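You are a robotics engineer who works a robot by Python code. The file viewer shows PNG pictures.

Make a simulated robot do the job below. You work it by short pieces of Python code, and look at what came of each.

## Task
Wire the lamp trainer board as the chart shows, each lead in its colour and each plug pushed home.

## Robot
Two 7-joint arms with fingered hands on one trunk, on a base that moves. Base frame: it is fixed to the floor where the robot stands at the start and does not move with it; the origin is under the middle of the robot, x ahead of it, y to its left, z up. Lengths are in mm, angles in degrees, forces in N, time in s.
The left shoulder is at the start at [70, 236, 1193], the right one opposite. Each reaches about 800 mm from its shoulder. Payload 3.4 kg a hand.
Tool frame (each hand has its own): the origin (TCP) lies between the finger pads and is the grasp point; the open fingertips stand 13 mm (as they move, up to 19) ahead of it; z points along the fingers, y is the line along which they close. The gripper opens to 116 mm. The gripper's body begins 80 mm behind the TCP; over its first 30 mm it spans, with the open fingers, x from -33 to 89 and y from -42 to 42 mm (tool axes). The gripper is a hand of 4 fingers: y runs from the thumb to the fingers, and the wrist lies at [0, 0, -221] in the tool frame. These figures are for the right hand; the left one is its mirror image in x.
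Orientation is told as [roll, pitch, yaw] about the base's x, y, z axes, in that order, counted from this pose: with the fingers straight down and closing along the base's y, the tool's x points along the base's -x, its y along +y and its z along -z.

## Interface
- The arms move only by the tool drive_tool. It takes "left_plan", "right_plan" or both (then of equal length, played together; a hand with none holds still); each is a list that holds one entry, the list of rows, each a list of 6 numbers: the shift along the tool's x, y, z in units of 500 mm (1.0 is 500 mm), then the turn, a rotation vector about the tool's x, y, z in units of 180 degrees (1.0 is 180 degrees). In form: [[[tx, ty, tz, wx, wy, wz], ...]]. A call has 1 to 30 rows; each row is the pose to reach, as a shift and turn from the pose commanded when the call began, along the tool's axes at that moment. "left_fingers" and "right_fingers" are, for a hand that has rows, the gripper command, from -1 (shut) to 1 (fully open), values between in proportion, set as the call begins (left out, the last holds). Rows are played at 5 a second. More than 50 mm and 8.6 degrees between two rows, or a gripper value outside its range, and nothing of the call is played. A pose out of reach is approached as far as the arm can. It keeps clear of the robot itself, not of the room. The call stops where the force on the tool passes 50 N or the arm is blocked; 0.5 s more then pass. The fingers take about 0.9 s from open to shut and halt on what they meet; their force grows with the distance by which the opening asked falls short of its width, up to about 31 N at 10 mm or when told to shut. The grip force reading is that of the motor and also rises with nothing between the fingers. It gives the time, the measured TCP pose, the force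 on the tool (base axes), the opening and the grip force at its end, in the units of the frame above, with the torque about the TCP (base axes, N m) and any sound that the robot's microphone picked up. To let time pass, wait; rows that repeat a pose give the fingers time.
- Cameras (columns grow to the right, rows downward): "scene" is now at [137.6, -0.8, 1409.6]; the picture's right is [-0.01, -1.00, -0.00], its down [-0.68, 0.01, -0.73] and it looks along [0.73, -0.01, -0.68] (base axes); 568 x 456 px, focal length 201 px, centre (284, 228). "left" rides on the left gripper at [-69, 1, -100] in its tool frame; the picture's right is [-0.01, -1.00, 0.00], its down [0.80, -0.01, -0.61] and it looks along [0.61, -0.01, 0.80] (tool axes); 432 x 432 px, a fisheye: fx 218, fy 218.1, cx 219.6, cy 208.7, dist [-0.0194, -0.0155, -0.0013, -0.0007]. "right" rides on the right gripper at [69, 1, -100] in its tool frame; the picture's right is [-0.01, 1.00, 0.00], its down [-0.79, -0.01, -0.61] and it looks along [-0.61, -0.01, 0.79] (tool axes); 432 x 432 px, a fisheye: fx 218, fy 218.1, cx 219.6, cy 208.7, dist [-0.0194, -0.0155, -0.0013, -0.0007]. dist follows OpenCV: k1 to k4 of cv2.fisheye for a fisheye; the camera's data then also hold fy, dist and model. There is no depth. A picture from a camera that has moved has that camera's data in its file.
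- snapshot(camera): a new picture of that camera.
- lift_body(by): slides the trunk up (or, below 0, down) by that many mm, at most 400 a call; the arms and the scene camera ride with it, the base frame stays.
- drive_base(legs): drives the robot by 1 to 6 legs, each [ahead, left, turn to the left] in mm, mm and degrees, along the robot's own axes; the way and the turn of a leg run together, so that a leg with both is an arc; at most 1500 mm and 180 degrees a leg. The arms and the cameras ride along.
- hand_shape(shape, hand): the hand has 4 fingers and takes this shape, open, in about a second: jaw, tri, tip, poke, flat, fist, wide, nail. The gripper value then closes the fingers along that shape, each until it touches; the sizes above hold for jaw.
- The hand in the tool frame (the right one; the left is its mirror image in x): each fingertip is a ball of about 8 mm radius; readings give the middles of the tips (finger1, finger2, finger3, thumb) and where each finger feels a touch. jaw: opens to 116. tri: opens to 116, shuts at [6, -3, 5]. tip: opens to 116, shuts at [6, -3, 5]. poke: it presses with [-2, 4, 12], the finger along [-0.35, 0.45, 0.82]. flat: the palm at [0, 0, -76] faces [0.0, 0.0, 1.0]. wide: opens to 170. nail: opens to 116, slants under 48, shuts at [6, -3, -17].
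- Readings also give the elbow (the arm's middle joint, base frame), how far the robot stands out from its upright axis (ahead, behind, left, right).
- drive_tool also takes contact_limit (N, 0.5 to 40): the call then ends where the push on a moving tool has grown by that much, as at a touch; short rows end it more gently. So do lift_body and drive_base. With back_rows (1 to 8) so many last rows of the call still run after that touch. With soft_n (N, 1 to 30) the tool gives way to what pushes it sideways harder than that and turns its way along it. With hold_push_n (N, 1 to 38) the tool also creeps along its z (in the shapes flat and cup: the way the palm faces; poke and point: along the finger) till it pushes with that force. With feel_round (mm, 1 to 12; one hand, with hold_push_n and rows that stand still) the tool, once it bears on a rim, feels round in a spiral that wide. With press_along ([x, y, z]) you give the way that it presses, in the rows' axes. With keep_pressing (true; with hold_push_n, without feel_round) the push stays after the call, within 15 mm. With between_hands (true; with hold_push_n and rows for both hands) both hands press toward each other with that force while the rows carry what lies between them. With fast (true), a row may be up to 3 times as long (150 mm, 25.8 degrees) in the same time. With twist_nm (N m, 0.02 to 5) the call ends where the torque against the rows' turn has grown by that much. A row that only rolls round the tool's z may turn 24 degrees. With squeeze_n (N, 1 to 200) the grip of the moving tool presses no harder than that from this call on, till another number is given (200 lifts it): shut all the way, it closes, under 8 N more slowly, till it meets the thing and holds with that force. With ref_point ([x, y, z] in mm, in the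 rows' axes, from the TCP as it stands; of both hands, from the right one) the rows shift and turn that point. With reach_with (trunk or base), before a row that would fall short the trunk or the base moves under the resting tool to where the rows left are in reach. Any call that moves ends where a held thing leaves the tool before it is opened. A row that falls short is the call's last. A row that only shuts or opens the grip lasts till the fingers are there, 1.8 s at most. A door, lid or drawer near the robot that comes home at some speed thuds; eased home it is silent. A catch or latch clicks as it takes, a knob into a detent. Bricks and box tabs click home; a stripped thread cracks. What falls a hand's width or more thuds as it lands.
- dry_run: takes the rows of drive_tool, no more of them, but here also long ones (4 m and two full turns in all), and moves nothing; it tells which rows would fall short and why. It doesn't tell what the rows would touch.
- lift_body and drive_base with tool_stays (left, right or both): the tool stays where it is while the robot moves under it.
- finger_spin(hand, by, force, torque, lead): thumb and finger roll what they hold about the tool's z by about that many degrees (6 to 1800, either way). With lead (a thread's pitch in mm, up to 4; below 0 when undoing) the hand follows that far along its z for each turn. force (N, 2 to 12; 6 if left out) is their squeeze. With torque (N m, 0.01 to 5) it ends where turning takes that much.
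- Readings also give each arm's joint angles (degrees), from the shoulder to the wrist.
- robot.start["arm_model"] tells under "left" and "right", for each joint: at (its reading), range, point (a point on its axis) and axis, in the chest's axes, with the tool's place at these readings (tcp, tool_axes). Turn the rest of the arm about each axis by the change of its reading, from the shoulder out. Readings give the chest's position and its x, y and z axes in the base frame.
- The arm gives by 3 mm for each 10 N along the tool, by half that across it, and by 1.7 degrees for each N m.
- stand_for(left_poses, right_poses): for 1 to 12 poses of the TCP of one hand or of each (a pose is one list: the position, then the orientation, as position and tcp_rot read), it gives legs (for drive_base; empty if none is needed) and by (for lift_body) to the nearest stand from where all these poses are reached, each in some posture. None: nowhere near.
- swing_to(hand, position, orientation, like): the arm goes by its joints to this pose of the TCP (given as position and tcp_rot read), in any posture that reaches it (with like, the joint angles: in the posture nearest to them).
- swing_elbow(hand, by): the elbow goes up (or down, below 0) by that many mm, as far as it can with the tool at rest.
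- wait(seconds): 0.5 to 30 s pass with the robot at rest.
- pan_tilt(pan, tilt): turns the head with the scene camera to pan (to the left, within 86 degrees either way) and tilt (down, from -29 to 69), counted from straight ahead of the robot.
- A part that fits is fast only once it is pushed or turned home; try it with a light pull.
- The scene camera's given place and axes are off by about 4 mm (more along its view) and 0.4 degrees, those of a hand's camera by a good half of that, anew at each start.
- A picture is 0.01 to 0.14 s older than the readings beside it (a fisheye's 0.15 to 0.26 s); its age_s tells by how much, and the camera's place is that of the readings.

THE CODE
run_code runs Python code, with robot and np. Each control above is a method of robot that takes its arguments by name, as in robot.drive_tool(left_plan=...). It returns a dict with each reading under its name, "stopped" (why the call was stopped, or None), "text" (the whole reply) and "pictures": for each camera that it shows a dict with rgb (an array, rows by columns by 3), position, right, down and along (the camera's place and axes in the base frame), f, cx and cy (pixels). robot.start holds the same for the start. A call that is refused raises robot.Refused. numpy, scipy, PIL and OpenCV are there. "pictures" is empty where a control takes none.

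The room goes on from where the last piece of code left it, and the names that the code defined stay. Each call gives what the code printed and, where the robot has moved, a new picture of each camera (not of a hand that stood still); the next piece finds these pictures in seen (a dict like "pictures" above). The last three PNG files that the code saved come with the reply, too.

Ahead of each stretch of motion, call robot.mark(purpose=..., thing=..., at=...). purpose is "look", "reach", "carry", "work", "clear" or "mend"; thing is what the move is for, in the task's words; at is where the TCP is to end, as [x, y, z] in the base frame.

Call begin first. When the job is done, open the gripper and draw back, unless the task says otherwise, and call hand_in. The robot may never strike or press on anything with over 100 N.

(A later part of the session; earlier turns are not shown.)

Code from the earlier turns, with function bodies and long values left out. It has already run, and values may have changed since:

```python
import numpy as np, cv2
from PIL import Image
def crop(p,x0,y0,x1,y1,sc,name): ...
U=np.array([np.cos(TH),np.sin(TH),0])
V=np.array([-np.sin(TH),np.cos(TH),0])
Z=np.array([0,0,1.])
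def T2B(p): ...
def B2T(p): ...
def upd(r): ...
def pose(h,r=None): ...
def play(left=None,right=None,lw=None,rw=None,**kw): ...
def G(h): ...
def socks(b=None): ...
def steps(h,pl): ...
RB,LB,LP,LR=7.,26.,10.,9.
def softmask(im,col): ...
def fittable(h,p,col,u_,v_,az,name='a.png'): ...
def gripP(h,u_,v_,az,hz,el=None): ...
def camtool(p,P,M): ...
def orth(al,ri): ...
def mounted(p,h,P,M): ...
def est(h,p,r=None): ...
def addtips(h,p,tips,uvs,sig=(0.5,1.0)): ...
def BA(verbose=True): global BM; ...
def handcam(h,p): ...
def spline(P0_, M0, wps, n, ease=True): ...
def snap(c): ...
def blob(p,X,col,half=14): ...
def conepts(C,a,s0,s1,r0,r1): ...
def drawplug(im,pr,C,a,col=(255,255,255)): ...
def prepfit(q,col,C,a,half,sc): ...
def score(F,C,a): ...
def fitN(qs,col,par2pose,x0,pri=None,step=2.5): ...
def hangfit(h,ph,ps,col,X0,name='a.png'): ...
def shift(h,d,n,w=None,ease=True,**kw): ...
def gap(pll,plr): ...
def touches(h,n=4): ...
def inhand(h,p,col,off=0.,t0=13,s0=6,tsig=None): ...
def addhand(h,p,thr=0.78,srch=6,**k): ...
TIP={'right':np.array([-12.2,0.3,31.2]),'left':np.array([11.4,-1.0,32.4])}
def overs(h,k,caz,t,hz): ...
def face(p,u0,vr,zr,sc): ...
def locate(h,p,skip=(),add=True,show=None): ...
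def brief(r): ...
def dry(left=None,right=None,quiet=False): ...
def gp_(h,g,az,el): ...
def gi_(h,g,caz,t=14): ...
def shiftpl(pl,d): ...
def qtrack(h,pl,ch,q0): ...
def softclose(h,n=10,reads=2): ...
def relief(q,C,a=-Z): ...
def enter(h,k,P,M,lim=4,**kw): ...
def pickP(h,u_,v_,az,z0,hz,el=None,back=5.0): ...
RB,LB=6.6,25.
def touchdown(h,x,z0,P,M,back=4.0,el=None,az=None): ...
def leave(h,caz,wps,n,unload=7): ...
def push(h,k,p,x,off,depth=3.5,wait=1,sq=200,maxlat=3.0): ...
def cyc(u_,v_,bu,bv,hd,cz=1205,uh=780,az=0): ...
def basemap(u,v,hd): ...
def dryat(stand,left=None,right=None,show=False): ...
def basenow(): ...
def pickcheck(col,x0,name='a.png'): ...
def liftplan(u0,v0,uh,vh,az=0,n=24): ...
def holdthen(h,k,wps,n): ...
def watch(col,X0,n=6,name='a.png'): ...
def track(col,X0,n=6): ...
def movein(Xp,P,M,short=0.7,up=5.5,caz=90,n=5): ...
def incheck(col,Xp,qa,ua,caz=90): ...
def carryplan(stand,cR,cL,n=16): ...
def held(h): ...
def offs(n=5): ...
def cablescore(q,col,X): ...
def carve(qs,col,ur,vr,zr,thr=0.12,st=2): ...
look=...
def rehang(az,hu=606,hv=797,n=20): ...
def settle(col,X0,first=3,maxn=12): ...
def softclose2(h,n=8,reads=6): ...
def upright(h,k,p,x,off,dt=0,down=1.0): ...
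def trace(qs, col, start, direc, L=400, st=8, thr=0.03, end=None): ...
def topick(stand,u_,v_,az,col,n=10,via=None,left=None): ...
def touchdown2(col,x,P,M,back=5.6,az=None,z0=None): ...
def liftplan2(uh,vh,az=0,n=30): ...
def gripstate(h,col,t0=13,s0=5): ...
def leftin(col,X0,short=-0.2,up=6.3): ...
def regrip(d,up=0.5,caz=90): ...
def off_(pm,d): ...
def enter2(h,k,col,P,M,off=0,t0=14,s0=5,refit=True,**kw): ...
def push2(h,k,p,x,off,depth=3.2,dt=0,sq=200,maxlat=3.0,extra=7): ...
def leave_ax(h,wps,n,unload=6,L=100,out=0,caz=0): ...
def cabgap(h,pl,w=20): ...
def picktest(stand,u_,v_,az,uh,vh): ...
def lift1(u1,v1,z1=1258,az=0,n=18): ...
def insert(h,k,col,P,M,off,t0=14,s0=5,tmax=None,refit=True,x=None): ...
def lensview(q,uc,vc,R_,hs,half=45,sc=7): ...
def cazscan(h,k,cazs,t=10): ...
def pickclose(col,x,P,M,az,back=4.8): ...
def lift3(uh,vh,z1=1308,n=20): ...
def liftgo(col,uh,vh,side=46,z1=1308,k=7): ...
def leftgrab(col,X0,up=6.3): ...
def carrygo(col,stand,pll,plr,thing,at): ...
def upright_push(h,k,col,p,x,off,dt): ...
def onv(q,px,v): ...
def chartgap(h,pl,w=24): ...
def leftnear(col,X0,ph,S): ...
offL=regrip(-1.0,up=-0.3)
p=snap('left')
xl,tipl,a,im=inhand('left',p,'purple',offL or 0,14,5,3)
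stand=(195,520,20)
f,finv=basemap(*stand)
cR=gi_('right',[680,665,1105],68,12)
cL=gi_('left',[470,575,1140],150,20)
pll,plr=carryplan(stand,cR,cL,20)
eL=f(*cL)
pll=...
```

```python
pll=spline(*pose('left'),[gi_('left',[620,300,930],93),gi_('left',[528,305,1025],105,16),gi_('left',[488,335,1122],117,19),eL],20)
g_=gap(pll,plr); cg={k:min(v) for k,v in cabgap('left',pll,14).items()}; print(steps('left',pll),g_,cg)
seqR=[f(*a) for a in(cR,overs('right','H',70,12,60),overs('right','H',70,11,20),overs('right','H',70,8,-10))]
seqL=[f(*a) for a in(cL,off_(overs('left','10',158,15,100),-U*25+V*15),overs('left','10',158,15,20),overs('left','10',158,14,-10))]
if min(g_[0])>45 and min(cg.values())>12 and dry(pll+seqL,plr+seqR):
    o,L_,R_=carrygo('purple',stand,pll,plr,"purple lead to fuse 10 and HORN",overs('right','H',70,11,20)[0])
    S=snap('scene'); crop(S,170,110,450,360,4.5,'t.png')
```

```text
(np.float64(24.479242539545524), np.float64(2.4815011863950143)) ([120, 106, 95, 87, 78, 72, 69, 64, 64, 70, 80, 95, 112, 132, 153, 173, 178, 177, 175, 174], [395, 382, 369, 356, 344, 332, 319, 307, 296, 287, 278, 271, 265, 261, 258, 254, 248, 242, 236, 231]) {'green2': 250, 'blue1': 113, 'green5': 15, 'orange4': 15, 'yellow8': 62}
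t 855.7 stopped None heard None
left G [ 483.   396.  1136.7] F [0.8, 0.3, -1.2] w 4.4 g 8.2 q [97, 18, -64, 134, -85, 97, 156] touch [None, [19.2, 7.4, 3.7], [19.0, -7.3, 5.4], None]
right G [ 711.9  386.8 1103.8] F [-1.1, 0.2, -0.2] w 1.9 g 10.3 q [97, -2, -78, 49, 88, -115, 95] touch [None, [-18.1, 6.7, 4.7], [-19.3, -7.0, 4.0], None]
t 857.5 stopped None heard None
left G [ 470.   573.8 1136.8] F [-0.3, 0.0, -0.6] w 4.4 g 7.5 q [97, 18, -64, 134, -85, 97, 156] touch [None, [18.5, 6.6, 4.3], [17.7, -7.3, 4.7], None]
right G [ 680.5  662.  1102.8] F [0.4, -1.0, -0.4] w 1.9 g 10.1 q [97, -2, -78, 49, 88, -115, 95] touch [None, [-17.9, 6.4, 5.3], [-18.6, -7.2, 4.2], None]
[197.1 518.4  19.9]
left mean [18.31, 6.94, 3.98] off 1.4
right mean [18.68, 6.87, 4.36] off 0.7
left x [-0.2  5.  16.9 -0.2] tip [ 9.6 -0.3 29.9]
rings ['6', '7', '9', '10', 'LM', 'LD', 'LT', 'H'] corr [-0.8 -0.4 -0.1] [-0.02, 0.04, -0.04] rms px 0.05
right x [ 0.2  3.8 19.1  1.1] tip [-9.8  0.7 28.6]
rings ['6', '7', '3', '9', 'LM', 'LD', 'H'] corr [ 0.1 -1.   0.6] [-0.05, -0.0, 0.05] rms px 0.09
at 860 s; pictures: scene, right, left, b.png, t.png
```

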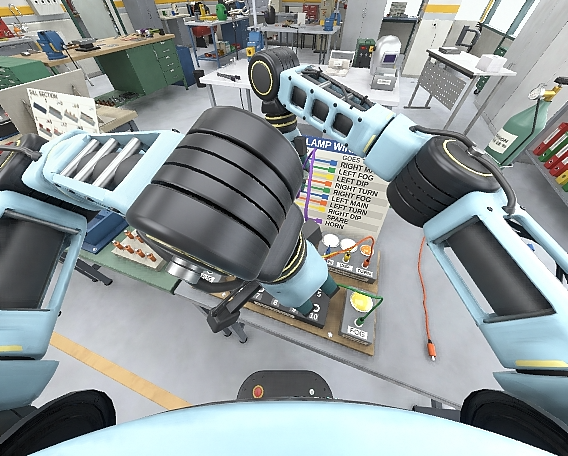

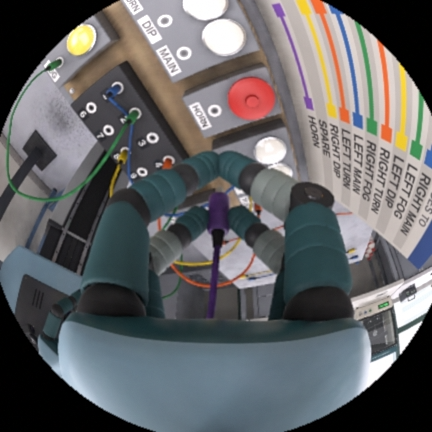

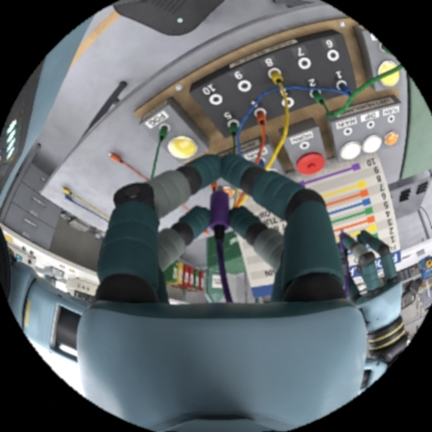

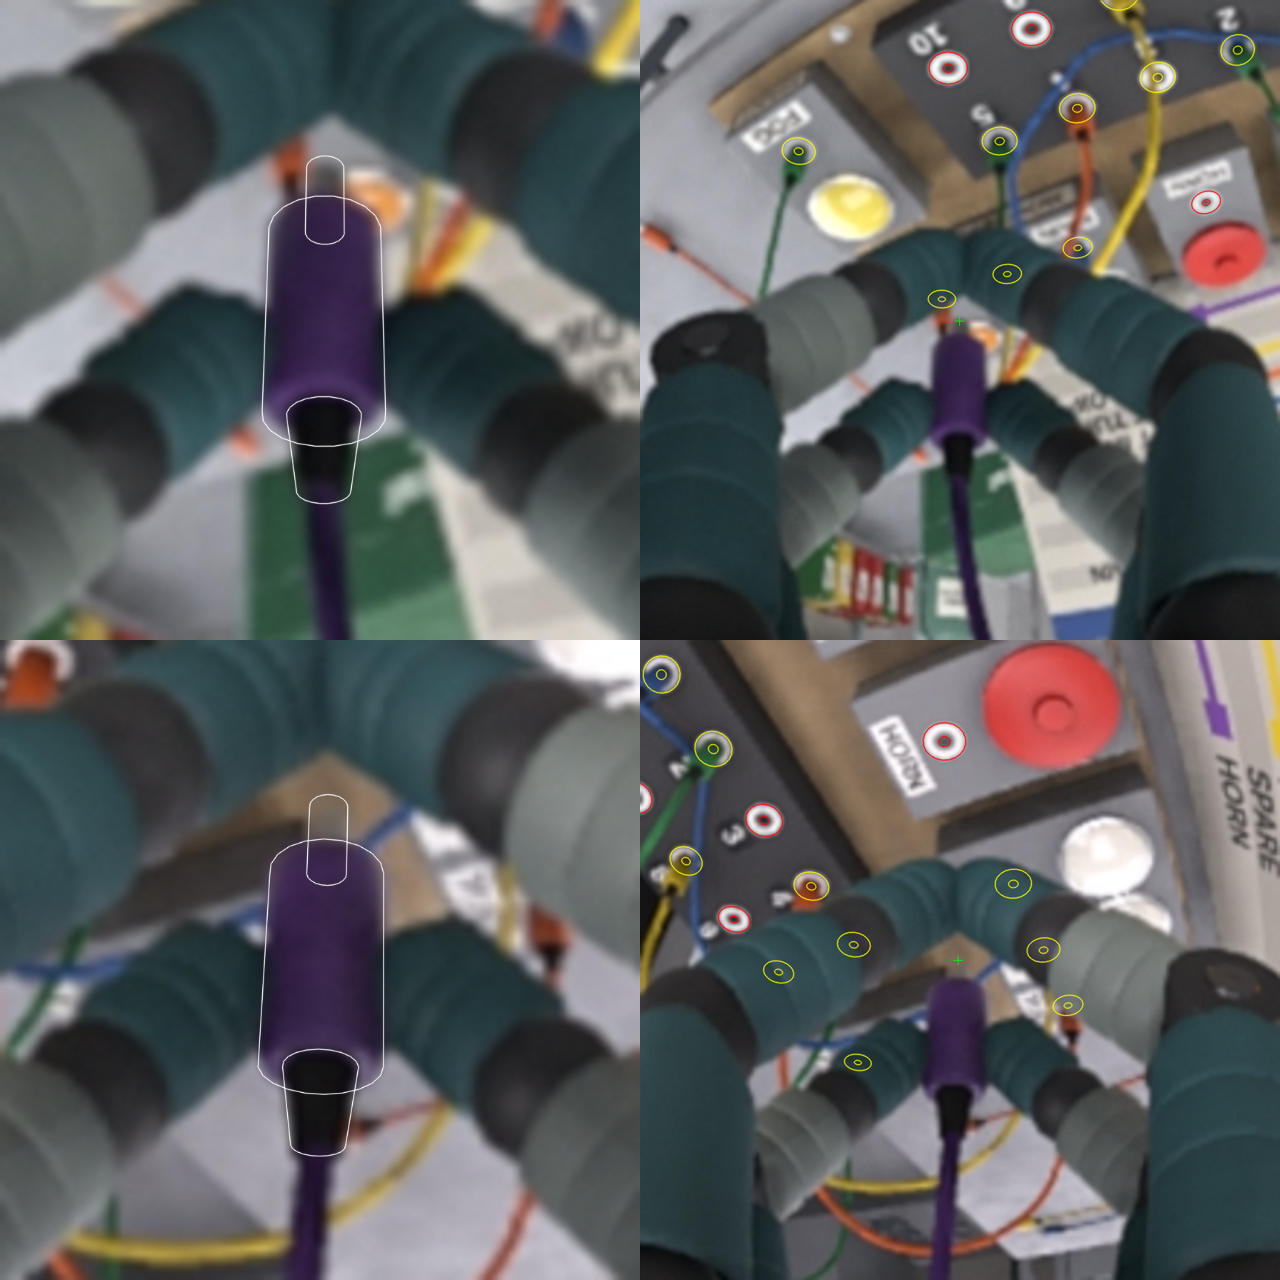

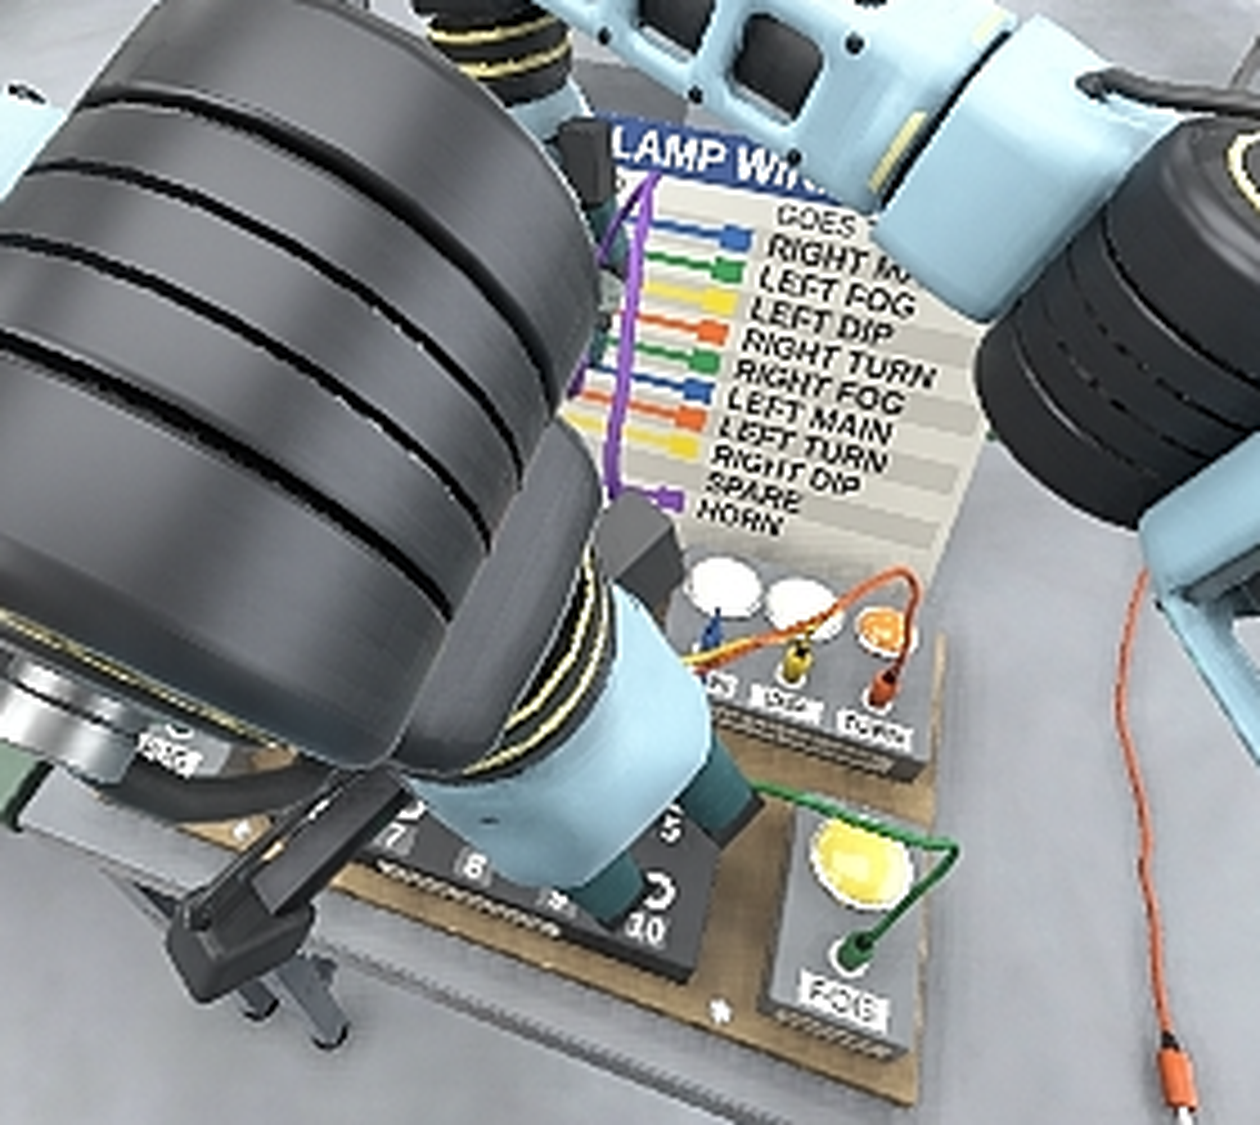

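```python
n=14
pll=spline(*pose('left'),[off_(overs('left','10',156,17,130),-U*36+V*20),off_(overs('left','10',158,15,60),-U*24+V*8),overs('left','10',158,15,16)],n)
plr=spline(*pose('right'),[off_(overs('right','H',69,12,100),U*8+V*10),overs('right','H',70,12,18)],n)
print(steps('right',plr),steps('left',pll),gap(pll,plr),{k:v for k,v in cabgap('left',pll,14).items() if min(v)<30},{k:min(v) for k,v in cabgap('right',plr,14).items()})
if dry(pll,plr):
    r=play(left=pll,right=plr); o=offs(2)
    pL,xl,PL,ML,im=look('left','purple',1.4,17,5); print(B2T(PL+ML@TIP['left']-socks()['10']))
    pR,xr,PR,MR,im2=look('right','purple',0.7,17,4); print(B2T(PR+MR@TIP['right']-socks()['H'])); Image.fromarray(np.vstack([im,im2])).save('b.png')
    S=snap('scene'); crop(S,200,170,420,370,5,'t.png')
```

```text
(np.float64(12.993336308408617), np.float64(0.24799509966965516)) (np.float64(16.466413060193155), np.float64(1.42808432571627)) ([174, 173, 173, 171, 170, 168, 165, 162, 158, 154, 149, 143, 137, 130], [231, 231, 229, 228, 226, 224, 221, 218, 214, 210, 206, 200, 193, 187]) {'blue1': [144, 132, 120, 107, 93, 80, 66, 53, 42, 33, 27, 22, 13, 9], 'green5': [55, 46, 39, 32, 28, 29, 31, 34, 34, 30, 24, 18, 13, 11]} {'green2': 74, 'blue1': 78, 'green5': 126, 'orange4': 93, 'yellow8': 114}
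t 863.2 stopped None heard None
left G [505.  547.1 941.9] F [0.3, 0.1, 0.4] w 4.4 g 7.6 q [82, 11, -96, 125, -115, 84, 164] touch [None, [19.3, 7.2, 4.2], [18.2, -6.6, 4.5], None]
right G [662.3 641.4 943. ] F [0.3, -0.6, -0.3] w 1.9 g 9.8 q [85, 7, -92, 66, 89, -98, 100] touch [None, [-18.5, 6.9, 5.3], [-19.1, -6.5, 4.5], None]
left mean [18.27, 7.13, 4.32] off 1.5
right mean [18.3, 6.98, 4.68] off 1.5
left x [-0.1  5.2 19.1  0.6] tip [ 8.6  0.2 29.7]
rings ['7', '3', '9', 'LM', 'LD'] corr [-0.6 -1.1 -0.5] [-0.02, 0.02, -0.07] rms px 0.1
[-2.  -1.5 16.1]
right x [ 0.4  3.7 19.5  1.6] tip [-9.6  1.1 28.5]
rings ['7', 'LM'] corr [ 0.1  0.2 -0.1] [-0.0, -0.01, 0.07] rms px 0.09
[-1.1 -3.2 18.4]
at 864 s; pictures: scene, right, left, b.png, t.png
```

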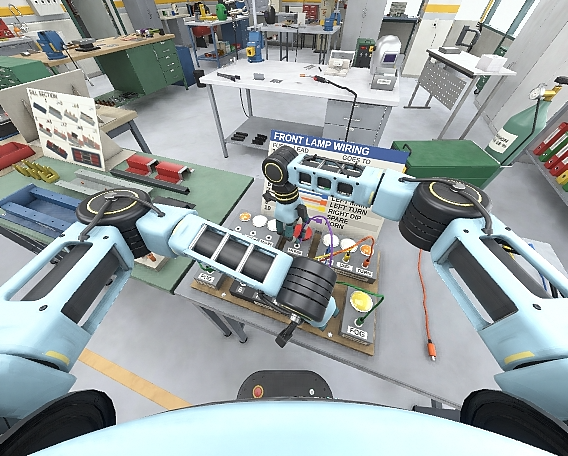

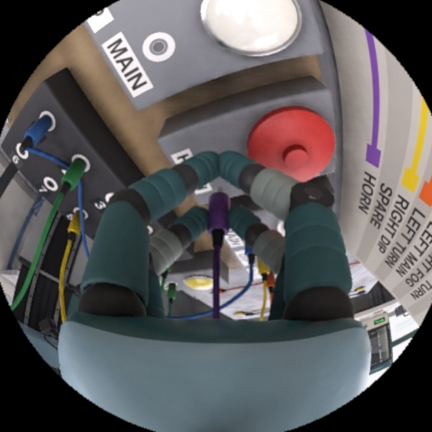

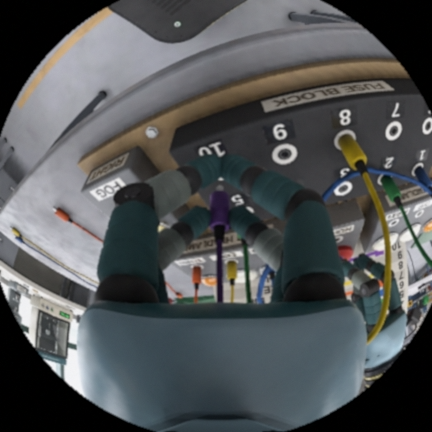

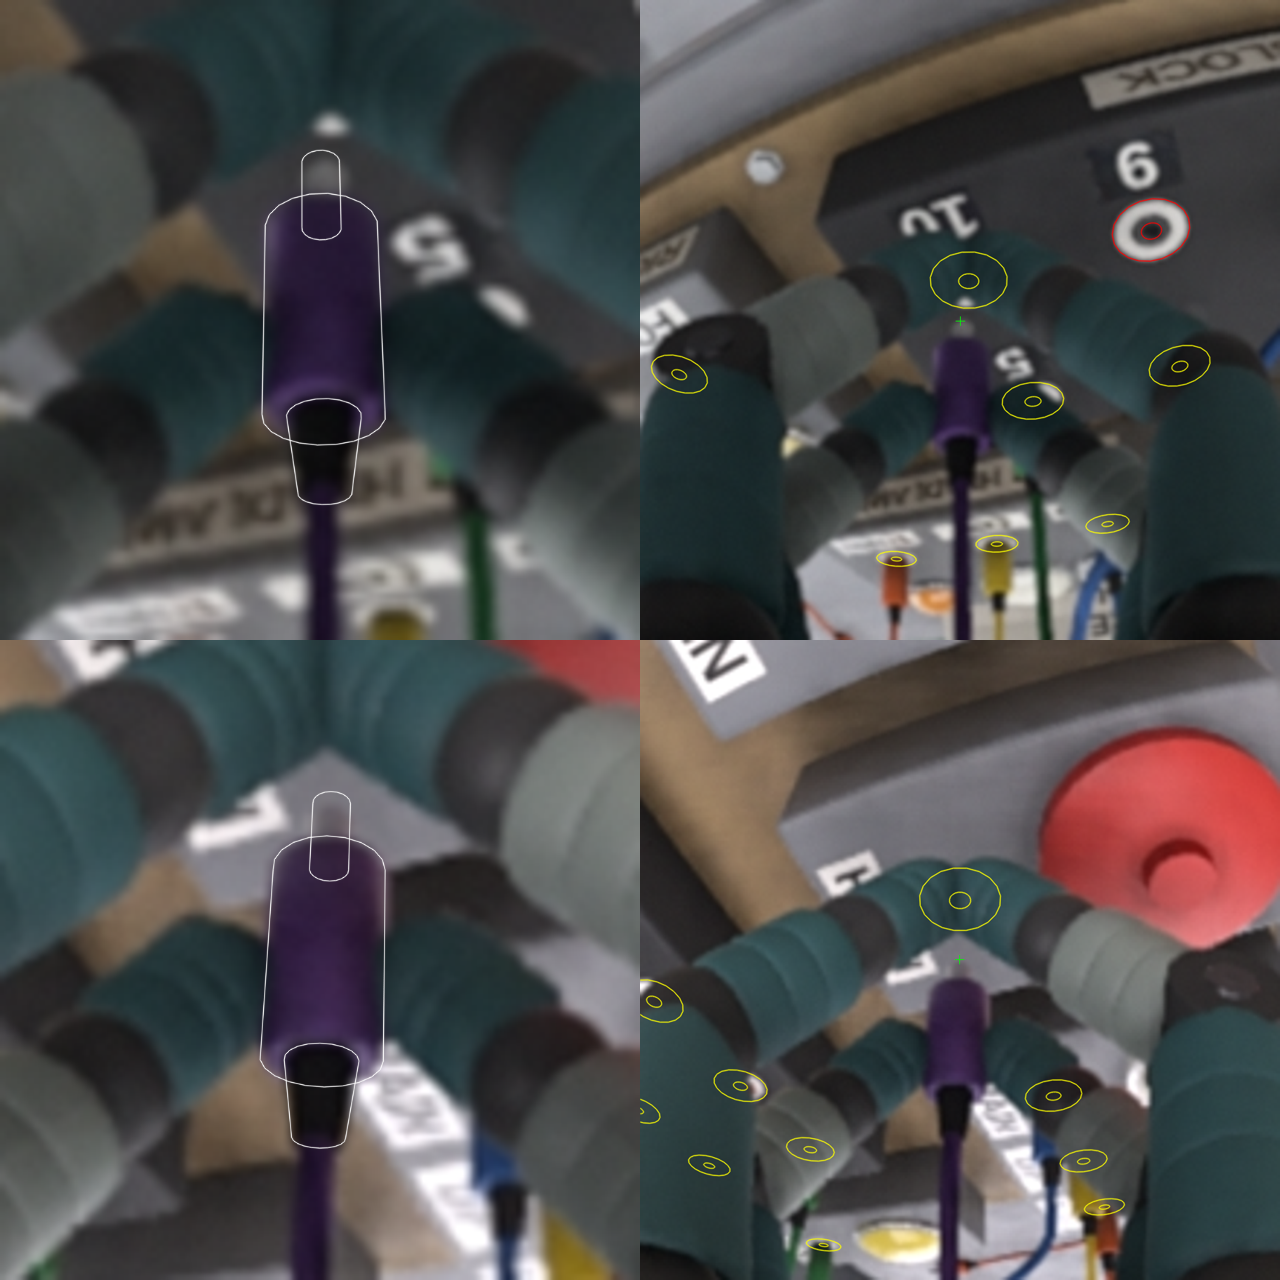

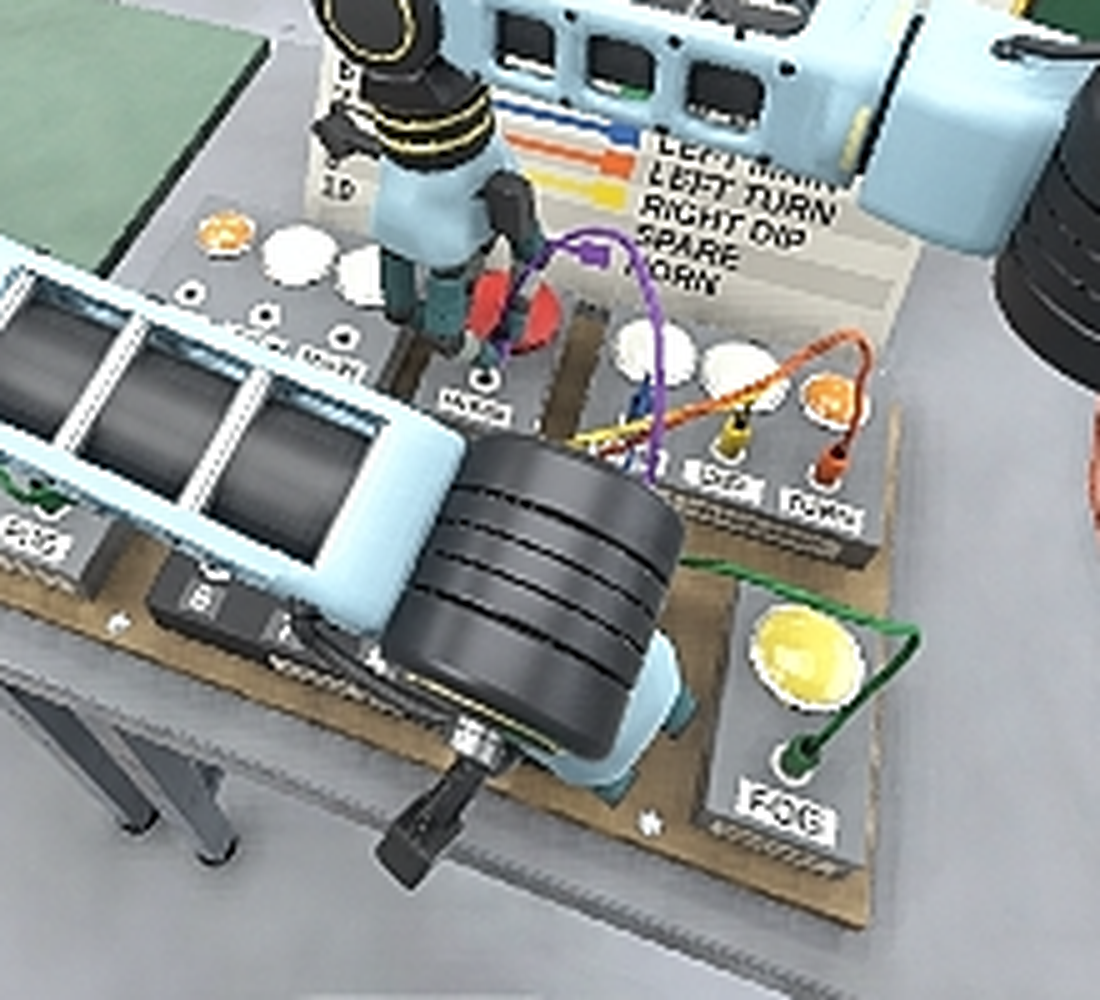

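```python
robot.mark(purpose="work",thing="purple lead's plug into socket 10",at=list(map(float,socks()['10']+Z*25)))
pL,xl,ok=insert('left','10','purple',PL,ML,1.5,18,5,tmax=14)
print(ok)
```

```text
t 866.1 stopped stopped in row 7 (left hand): the force on the tool changed by as much as was asked; the commanded pose now lies on the row's line, as far along as the tool got heard None
left G [506.3 545.9 927.9] F [-0.1, -0.7, 2.3] w 4.4 g 8.2 q [81, 11, -98, 125, -118, 82, 164] touch [None, [19.7, 6.1, 3.7], [17.6, -7.3, 4.0], None]
right G [662.3 641.6 942.9] F [-0.8, 0.3, 0.0] w 1.9 g 10.2 q [85, 7, -92, 66, 89, -98, 100] touch [None, [-17.7, 7.1, 4.6], [-18.6, -7.1, 3.7], None]
rings ['7', '3', '9'] corr [-0.5  0.1  0. ] [-0.03, 0.01, 0.06] rms px 0.08
tip - socket [-0.8 -0.5  1.3]
rings ['7', '3', '9'] corr [-0.5  0.1  0. ] [-0.03, 0.01, 0.06] rms px 0.08
x [-0.2  4.5 19.2  0.2] tip-socket [-0.7 -0.2  2. ] t 15.2 G [505.6 546.1 927.8]
rings ['7', '3', '9'] corr [-0.5  0.1  0. ] [-0.03, 0.01, 0.06] rms px 0.08
NOT IN -1.671731997773577
False
at 866 s; pictures: scene, left, a.png
```

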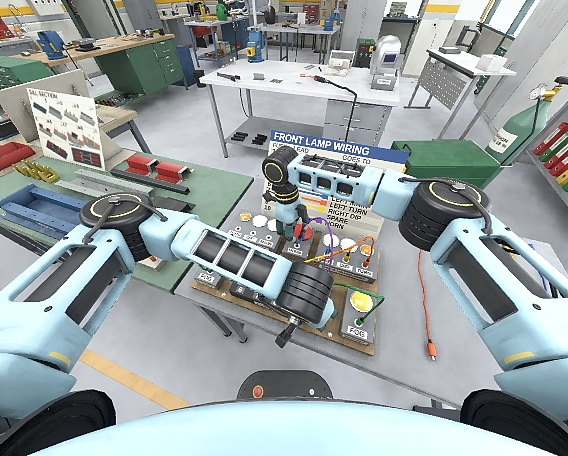

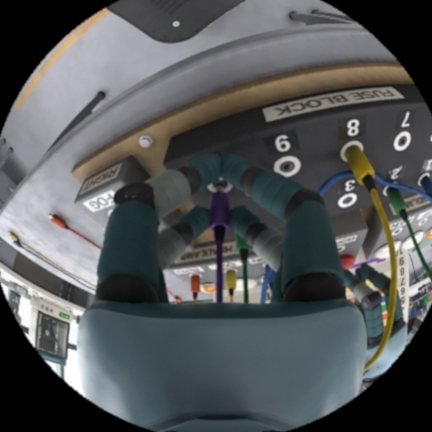

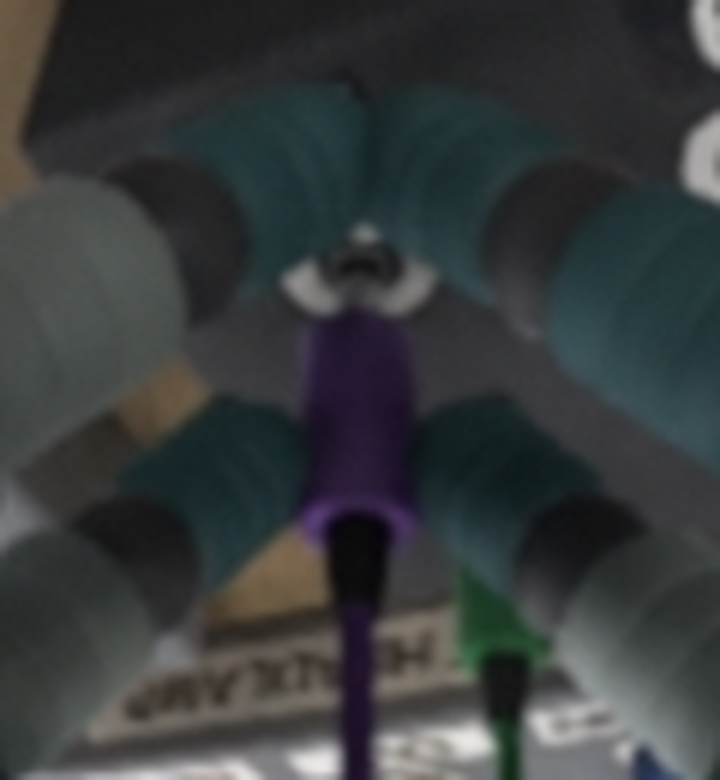

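```python
p=snap('left'); x,tip,a,im=inhand('left',p,'purple',1.5,18,5,4); print(x,tip,a); Image.fromarray(im).save('b.png')
print(pose('left'))
```

```text
[-0.1  4.5 18.9  0.3] [ 8.8  0.  29.1] [-0.3  0.   0.9]
(array([643.5, 360.9, 927.7]), array([[ 0.7, -0.7,  0.2],
       [-0.6, -0.7, -0.2],
       [ 0.3,  0. , -1. ]]))
at 866 s; pictures: b.png
```

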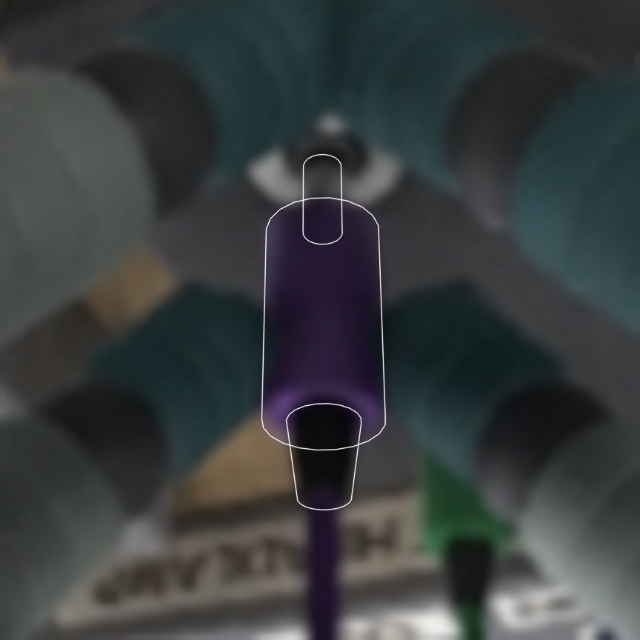

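```python
p=snap('left'); P,M=locate('left',p,add=False)
for off in (-1.5,-0.5,0.5,1.5,2.5):
    x,tip,a,im=inhand('left',p,'purple',off,18,5,4); print(off,x,B2T(P+M@tip-socks()['10']), 'axis',B2T(M@a*100))
pr=snap('right'); Image.fromarray(pr['rgb']).resize((864,864),Image.BICUBIC).save('b.png')
```

```text
rings ['7', '3', '9'] corr [-0.5  0.1  0. ] [-0.03, 0.01, 0.06] rms px 0.08
-1.5 [-0.2  6.3 20.2  0.4] [ 1.5 -1.2  0. ] axis [ -8.5   2.3 -99.6]
-0.5 [-0.2  5.8 20.1  0.4] [ 0.6 -0.8  0.6] axis [ -8.3   2.3 -99.6]
0.5 [-0.1  5.2 19.5  0.5] [-0.  -0.7  1.3] axis [ -7.5   1.7 -99.7]
1.5 [-0.2  4.5 19.   0.1] [-0.6 -0.2  2. ] axis [ -6.4   2.1 -99.8]
2.5 [-0.2  4.  19.2  0.5] [-1.6 -0.   2.7] axis [ -6.9   1.4 -99.8]
at 866 s; pictures: b.png
```

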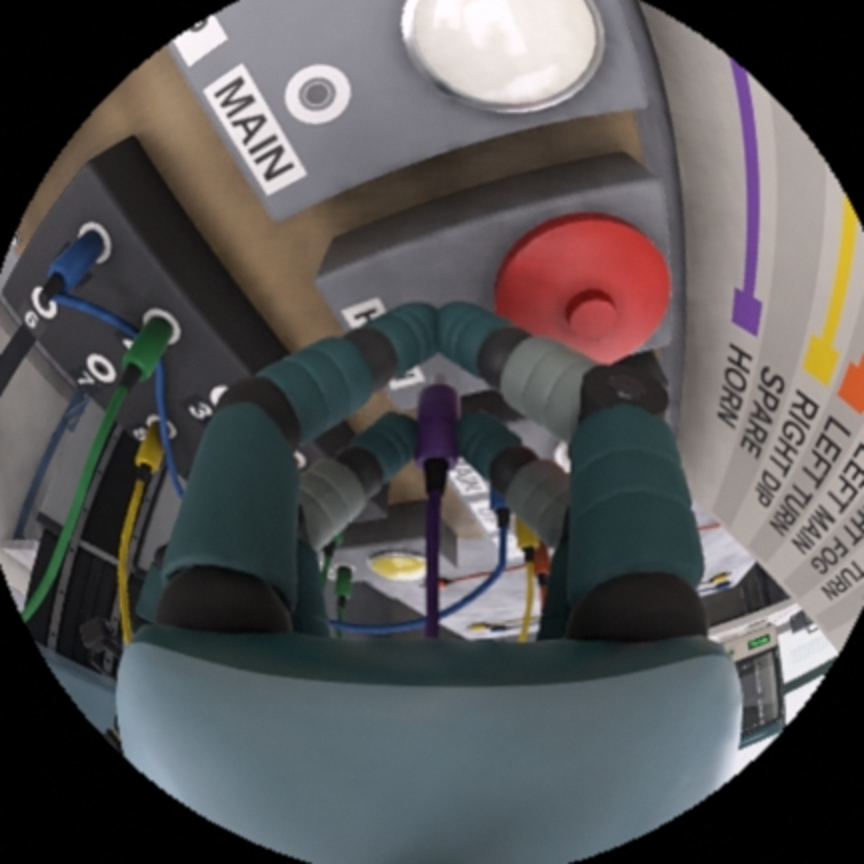

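```python
o=offs(3); r=upd(robot.wait(seconds=0.5)); print(r['text'][:1500])
```

```text
left mean [18.53, 7.07, 3.9] off 1.0
right mean [18.5, 7.0, 4.72] off 1.0
clock: 868.1
left_position: [643.5, 360.9, 927.7]
left_tcp_rot: [0.1, 15.1, 138.6]
left_wrist_force: [0.3, 0.2, 2.7]
left_mean force: [-0.25, -0.09, 2.48]
left_ft_torque: [0.01, -0.04, 0.03]
left_gripper_width: 4.4
left_grasp_force: 7.7
left_shape: tip
left_fingertips: [[-18.6, 4.3, 4.3], [19.7, 12.5, 4.1], [18.9, -13.5, 3.8], [-18.0, -5.8, 4.0]]
left_touch: [-, [18.5, 6.8, 4.3], [18.5, -6.7, 4.0], -]
left_joint angles: [80.8, 11.1, -98.2, 124.6, -117.8, 82.5, 163.7]
left_elbow: [694.7, 691.7, 1160.7]
right_position: [849.5, 401.8, 943.8]
right_tcp_rot: [0.1, -12.3, -129.5]
right_wrist_force: [0.2, 0.4, -0.5]
right_mean force: [-0.16, 0.17, -0.05]
right_ft_torque: [0.06, 0.02, 0.01]
right_gripper_width: 1.9
right_grasp_force: 9.9
right_shape: tip
right_fingertips: [[18.6, 6.7, 3.9], [-19.3, 12.2, 5.1], [-19.3, -12.0, 3.0], [18.5, -4.7, 4.0]]
right_touch: [-, [-18.0, 7.0, 4.7], [-18.9, -7.0, 3.3], -]
right_joint angles: [85.2, 6.6, -92.2, 66.5, 88.7, -97.5, 100.2]
right_elbow: [702.9, 188.5, 1188.3]
trunk travel left (down, up): [-719.0, 221.0]
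robot x, y, heading: [357.4, 424.1, 0.6]
stands out: [578.0, 263.0, 327.0, 303.0]
chest position: [360.7, 424.8, 1211.4]
chest axes: [[0.9999, 0.0118, -0.0028], [-0.0118, 0.9999, 0.0], [0.0028, 0.0001, 1.0]]
head pan, tilt: [0.0, 50.0]
at 868 s; pictures: scene
```

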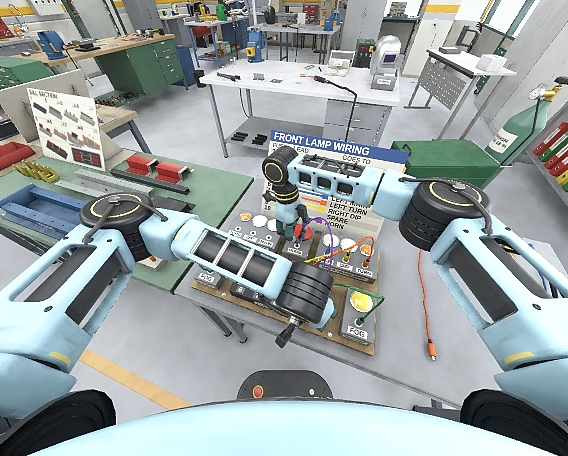

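```python
ims=[snap('left') for i in range(8)]
av=np.mean([q['rgb'].astype(float) for q in ims],0)
p=dict(ims[-1]); p['rgb']=av.round().astype(np.uint8)
c=av[170:245,195:245]; c=np.clip((c/255)**0.7*330-20,0,255).astype(np.uint8)
Image.fromarray(c).resize((50*14,75*14),Image.LANCZOS).save('a.png')
print(LB,LP)
```

```text
25.0 10.0
at 868 s; pictures: a.png
```

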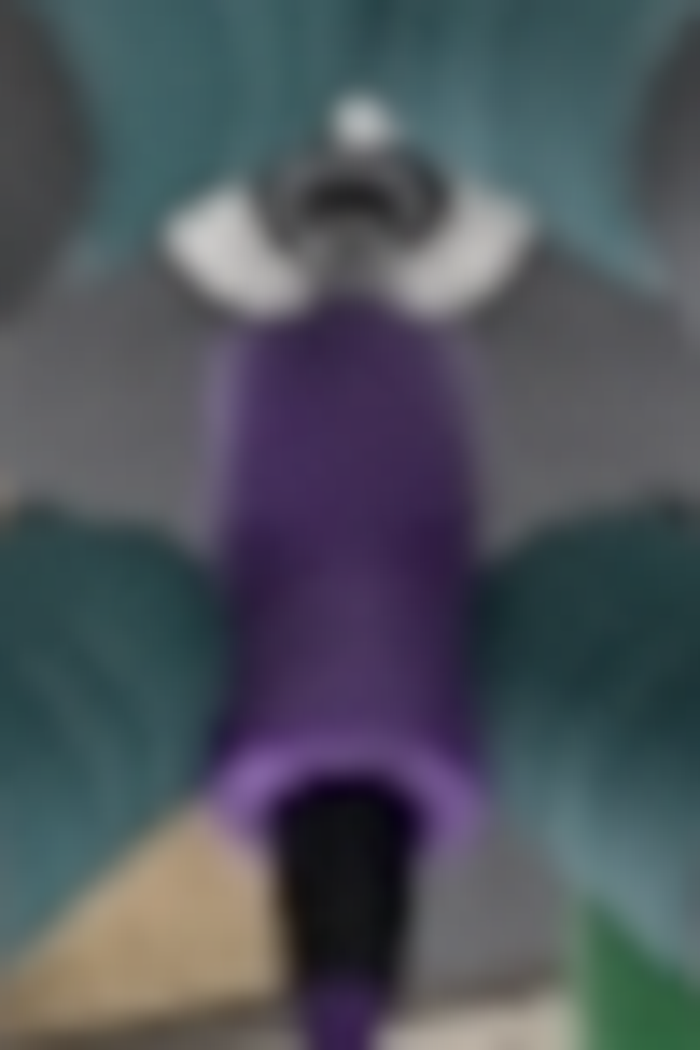

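```python
P0_,M0=pose('left'); lat=T2B([-1.7,1.0,0])-T2B([0,0,0]); print(lat)
robot.mark(purpose="mend",thing="purple plug into socket 10",at=list(map(float,P0_+lat-Z*5)))
pl=[(P0_+Z*1.5+lat*0.5,M0),(P0_+Z*1.0+lat,M0)]+[(P0_+lat-Z*d,M0) for d in (1,3,5,7,9)]
r=play(left=pl,contact_limit=4)
p=snap('left'); P,M=locate('left',p,add=False)
for off in (-0.5,1.0):
    x,tip,a,im=inhand('left',p,'purple',off,19,4.5,4); print(off,x,B2T(P+M@tip-socks()['10']), 'axis',B2T(M@a*100))
crop(p,160,140,280,270,6,'a.png')
```

```text
[-1.3  1.5  0. ]
t 870.0 stopped stopped in row 7 (left hand): the force on the tool changed by as much as was asked; the commanded pose now lies on the row's line, as far along as the tool got heard None
left G [503.9 548.4 924.8] F [-0.1, -0.4, 0.2] w 4.3 g 7.7 q [80, 11, -99, 125, -118, 82, 164] touch [None, [19.1, 7.7, 4.2], [18.6, -7.4, 4.4], None]
right G [662.3 641.6 942.9] F [-0.5, -0.1, -0.4] w 1.9 g 10.3 q [85, 7, -92, 66, 89, -98, 100] touch [None, [-17.7, 7.3, 4.5], [-19.1, -7.0, 3.6], None]
rings ['7', '3'] corr [-0.2 -0.5 -0.3] [-0.03, -0.01, 0.02] rms px 0.08
-0.5 [-0.2  6.3 21.2  0.6] [-1.8  0.4 -2.9] axis [-10.3   2.9 -99.4]
1.0 [-0.2  5.5 20.6  0.8] [-2.8  0.8 -2. ] axis [ -9.4   2.2 -99.5]
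at 870 s; pictures: scene, a.png
```

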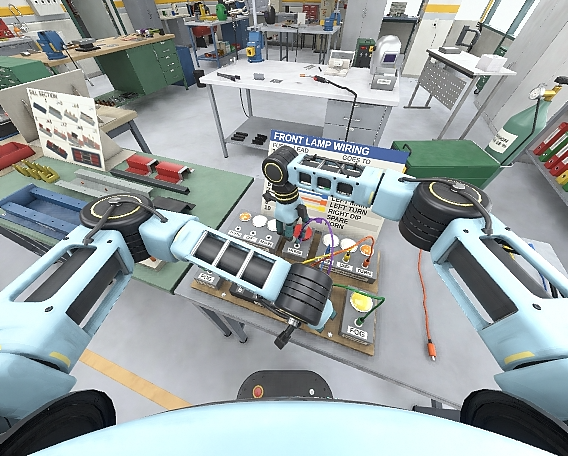

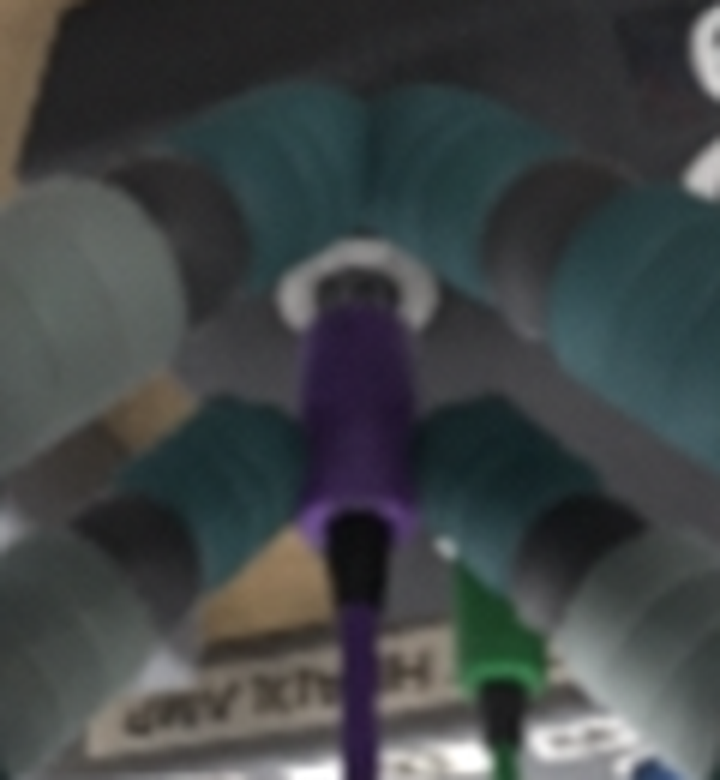

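```python
x,tip,a,im=inhand('left',p,'purple',-0.5,20,5.5,4); TIP['left']=tip
robot.mark(purpose="work",thing="purple plug into socket 10",at=list(map(float,pose('left')[0]-Z*8)))
pL,e=push2('left','10',p,x,-0.3,3.0,dt=1)
```

```text
rings ['7', '3'] corr [-0.2 -0.5 -0.3] [-0.03, -0.01, 0.02] rms px 0.08
grip off axis [ 1.1 -0.3  0. ]
t 872.0 stopped None heard snap
left G [503.9 547.6 917.6] F [-0.8, 0.4, 15.6] w 4.5 g 30.9 q [80, 11, -99, 124, -119, 82, 164] touch [None, [18.6, 7.2, 4.5], [19.6, -6.2, 4.3], None]
right G [662.7 642.8 943.7] F [0.7, -1.0, -0.3] w 1.9 g 10.2 q [85, 6, -92, 66, 89, -98, 100] touch [None, [-18.5, 7.0, 5.1], [-19.3, -7.3, 4.8], None]
down 7.3
rings ['7', '3'] corr [-0.6 -0.3 -0.4] [-0.0, 0.01, 0.0] rms px 0.05
tip - socket [ -2.2   0.8 -10. ]
SNAP 10
at 872 s; pictures: scene, left, a.png
```

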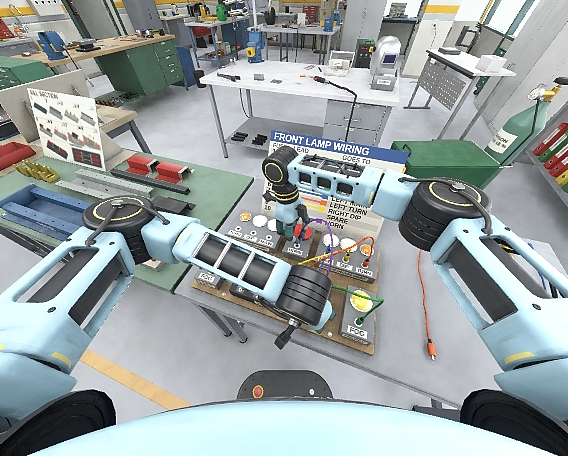

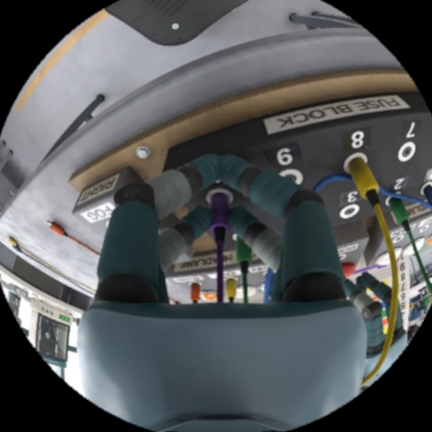

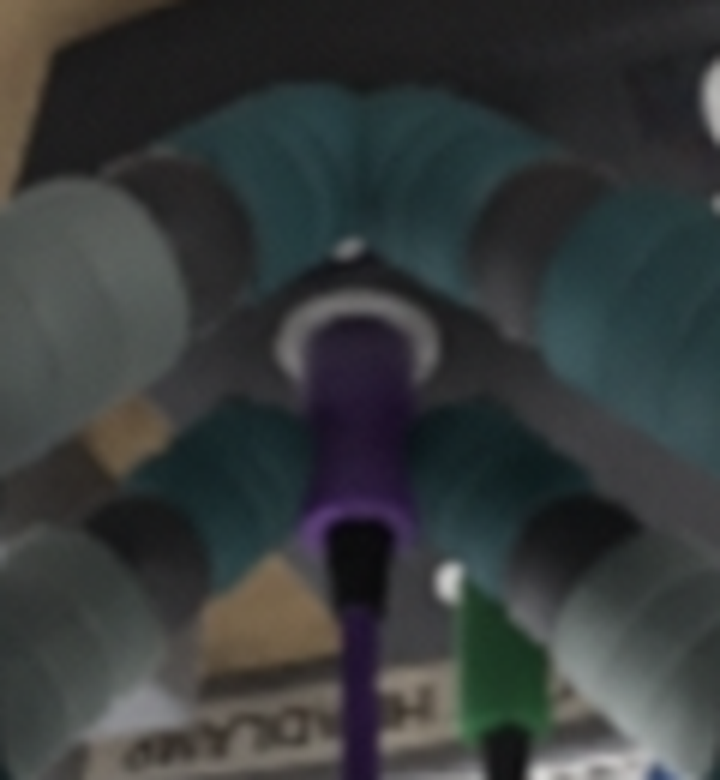

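```python
pR,xr,PR,MR,im=look('right','purple',1.0,19.5,3.7); Image.fromarray(im).save('a.png')
print(B2T(PR+MR@TIP['right']-socks()['H']), 't',np.degrees(np.arccos(-MR[2,2])))
for off in (-0.5,0.3,1.0):
    x,tip,a,im=inhand('right',pR,'purple',off,19.5,3.7,4); print(off,x,B2T(PR+MR@tip-socks()['H']), 'axis',B2T(MR@a*100))
```

```text
right x [ 0.4  3.8 21.3  1.5] tip [-8.5  1.1 28.1]
rings ['7', 'LM'] corr [-0.6 -0.8 -0.1] [-0.01, -0.0, 0.05] rms px 0.05
[-1.3 -2.1 18.9] t 12.250482414541064
-0.5 [ 0.4  4.6 21.5  1.1] [-1.9 -3.3 17.9] axis [  7.5  14.3 -98.7]
0.3 [ 0.4  4.2 22.3  1.5] [-1.4 -2.3 18.5] axis [  8.6  15.4 -98.4]
1.0 [ 0.4  3.8 21.3  1.5] [-1.3 -2.1 18.9] axis [  8.1  13.9 -98.7]
at 872 s; pictures: t.png, a.png
```

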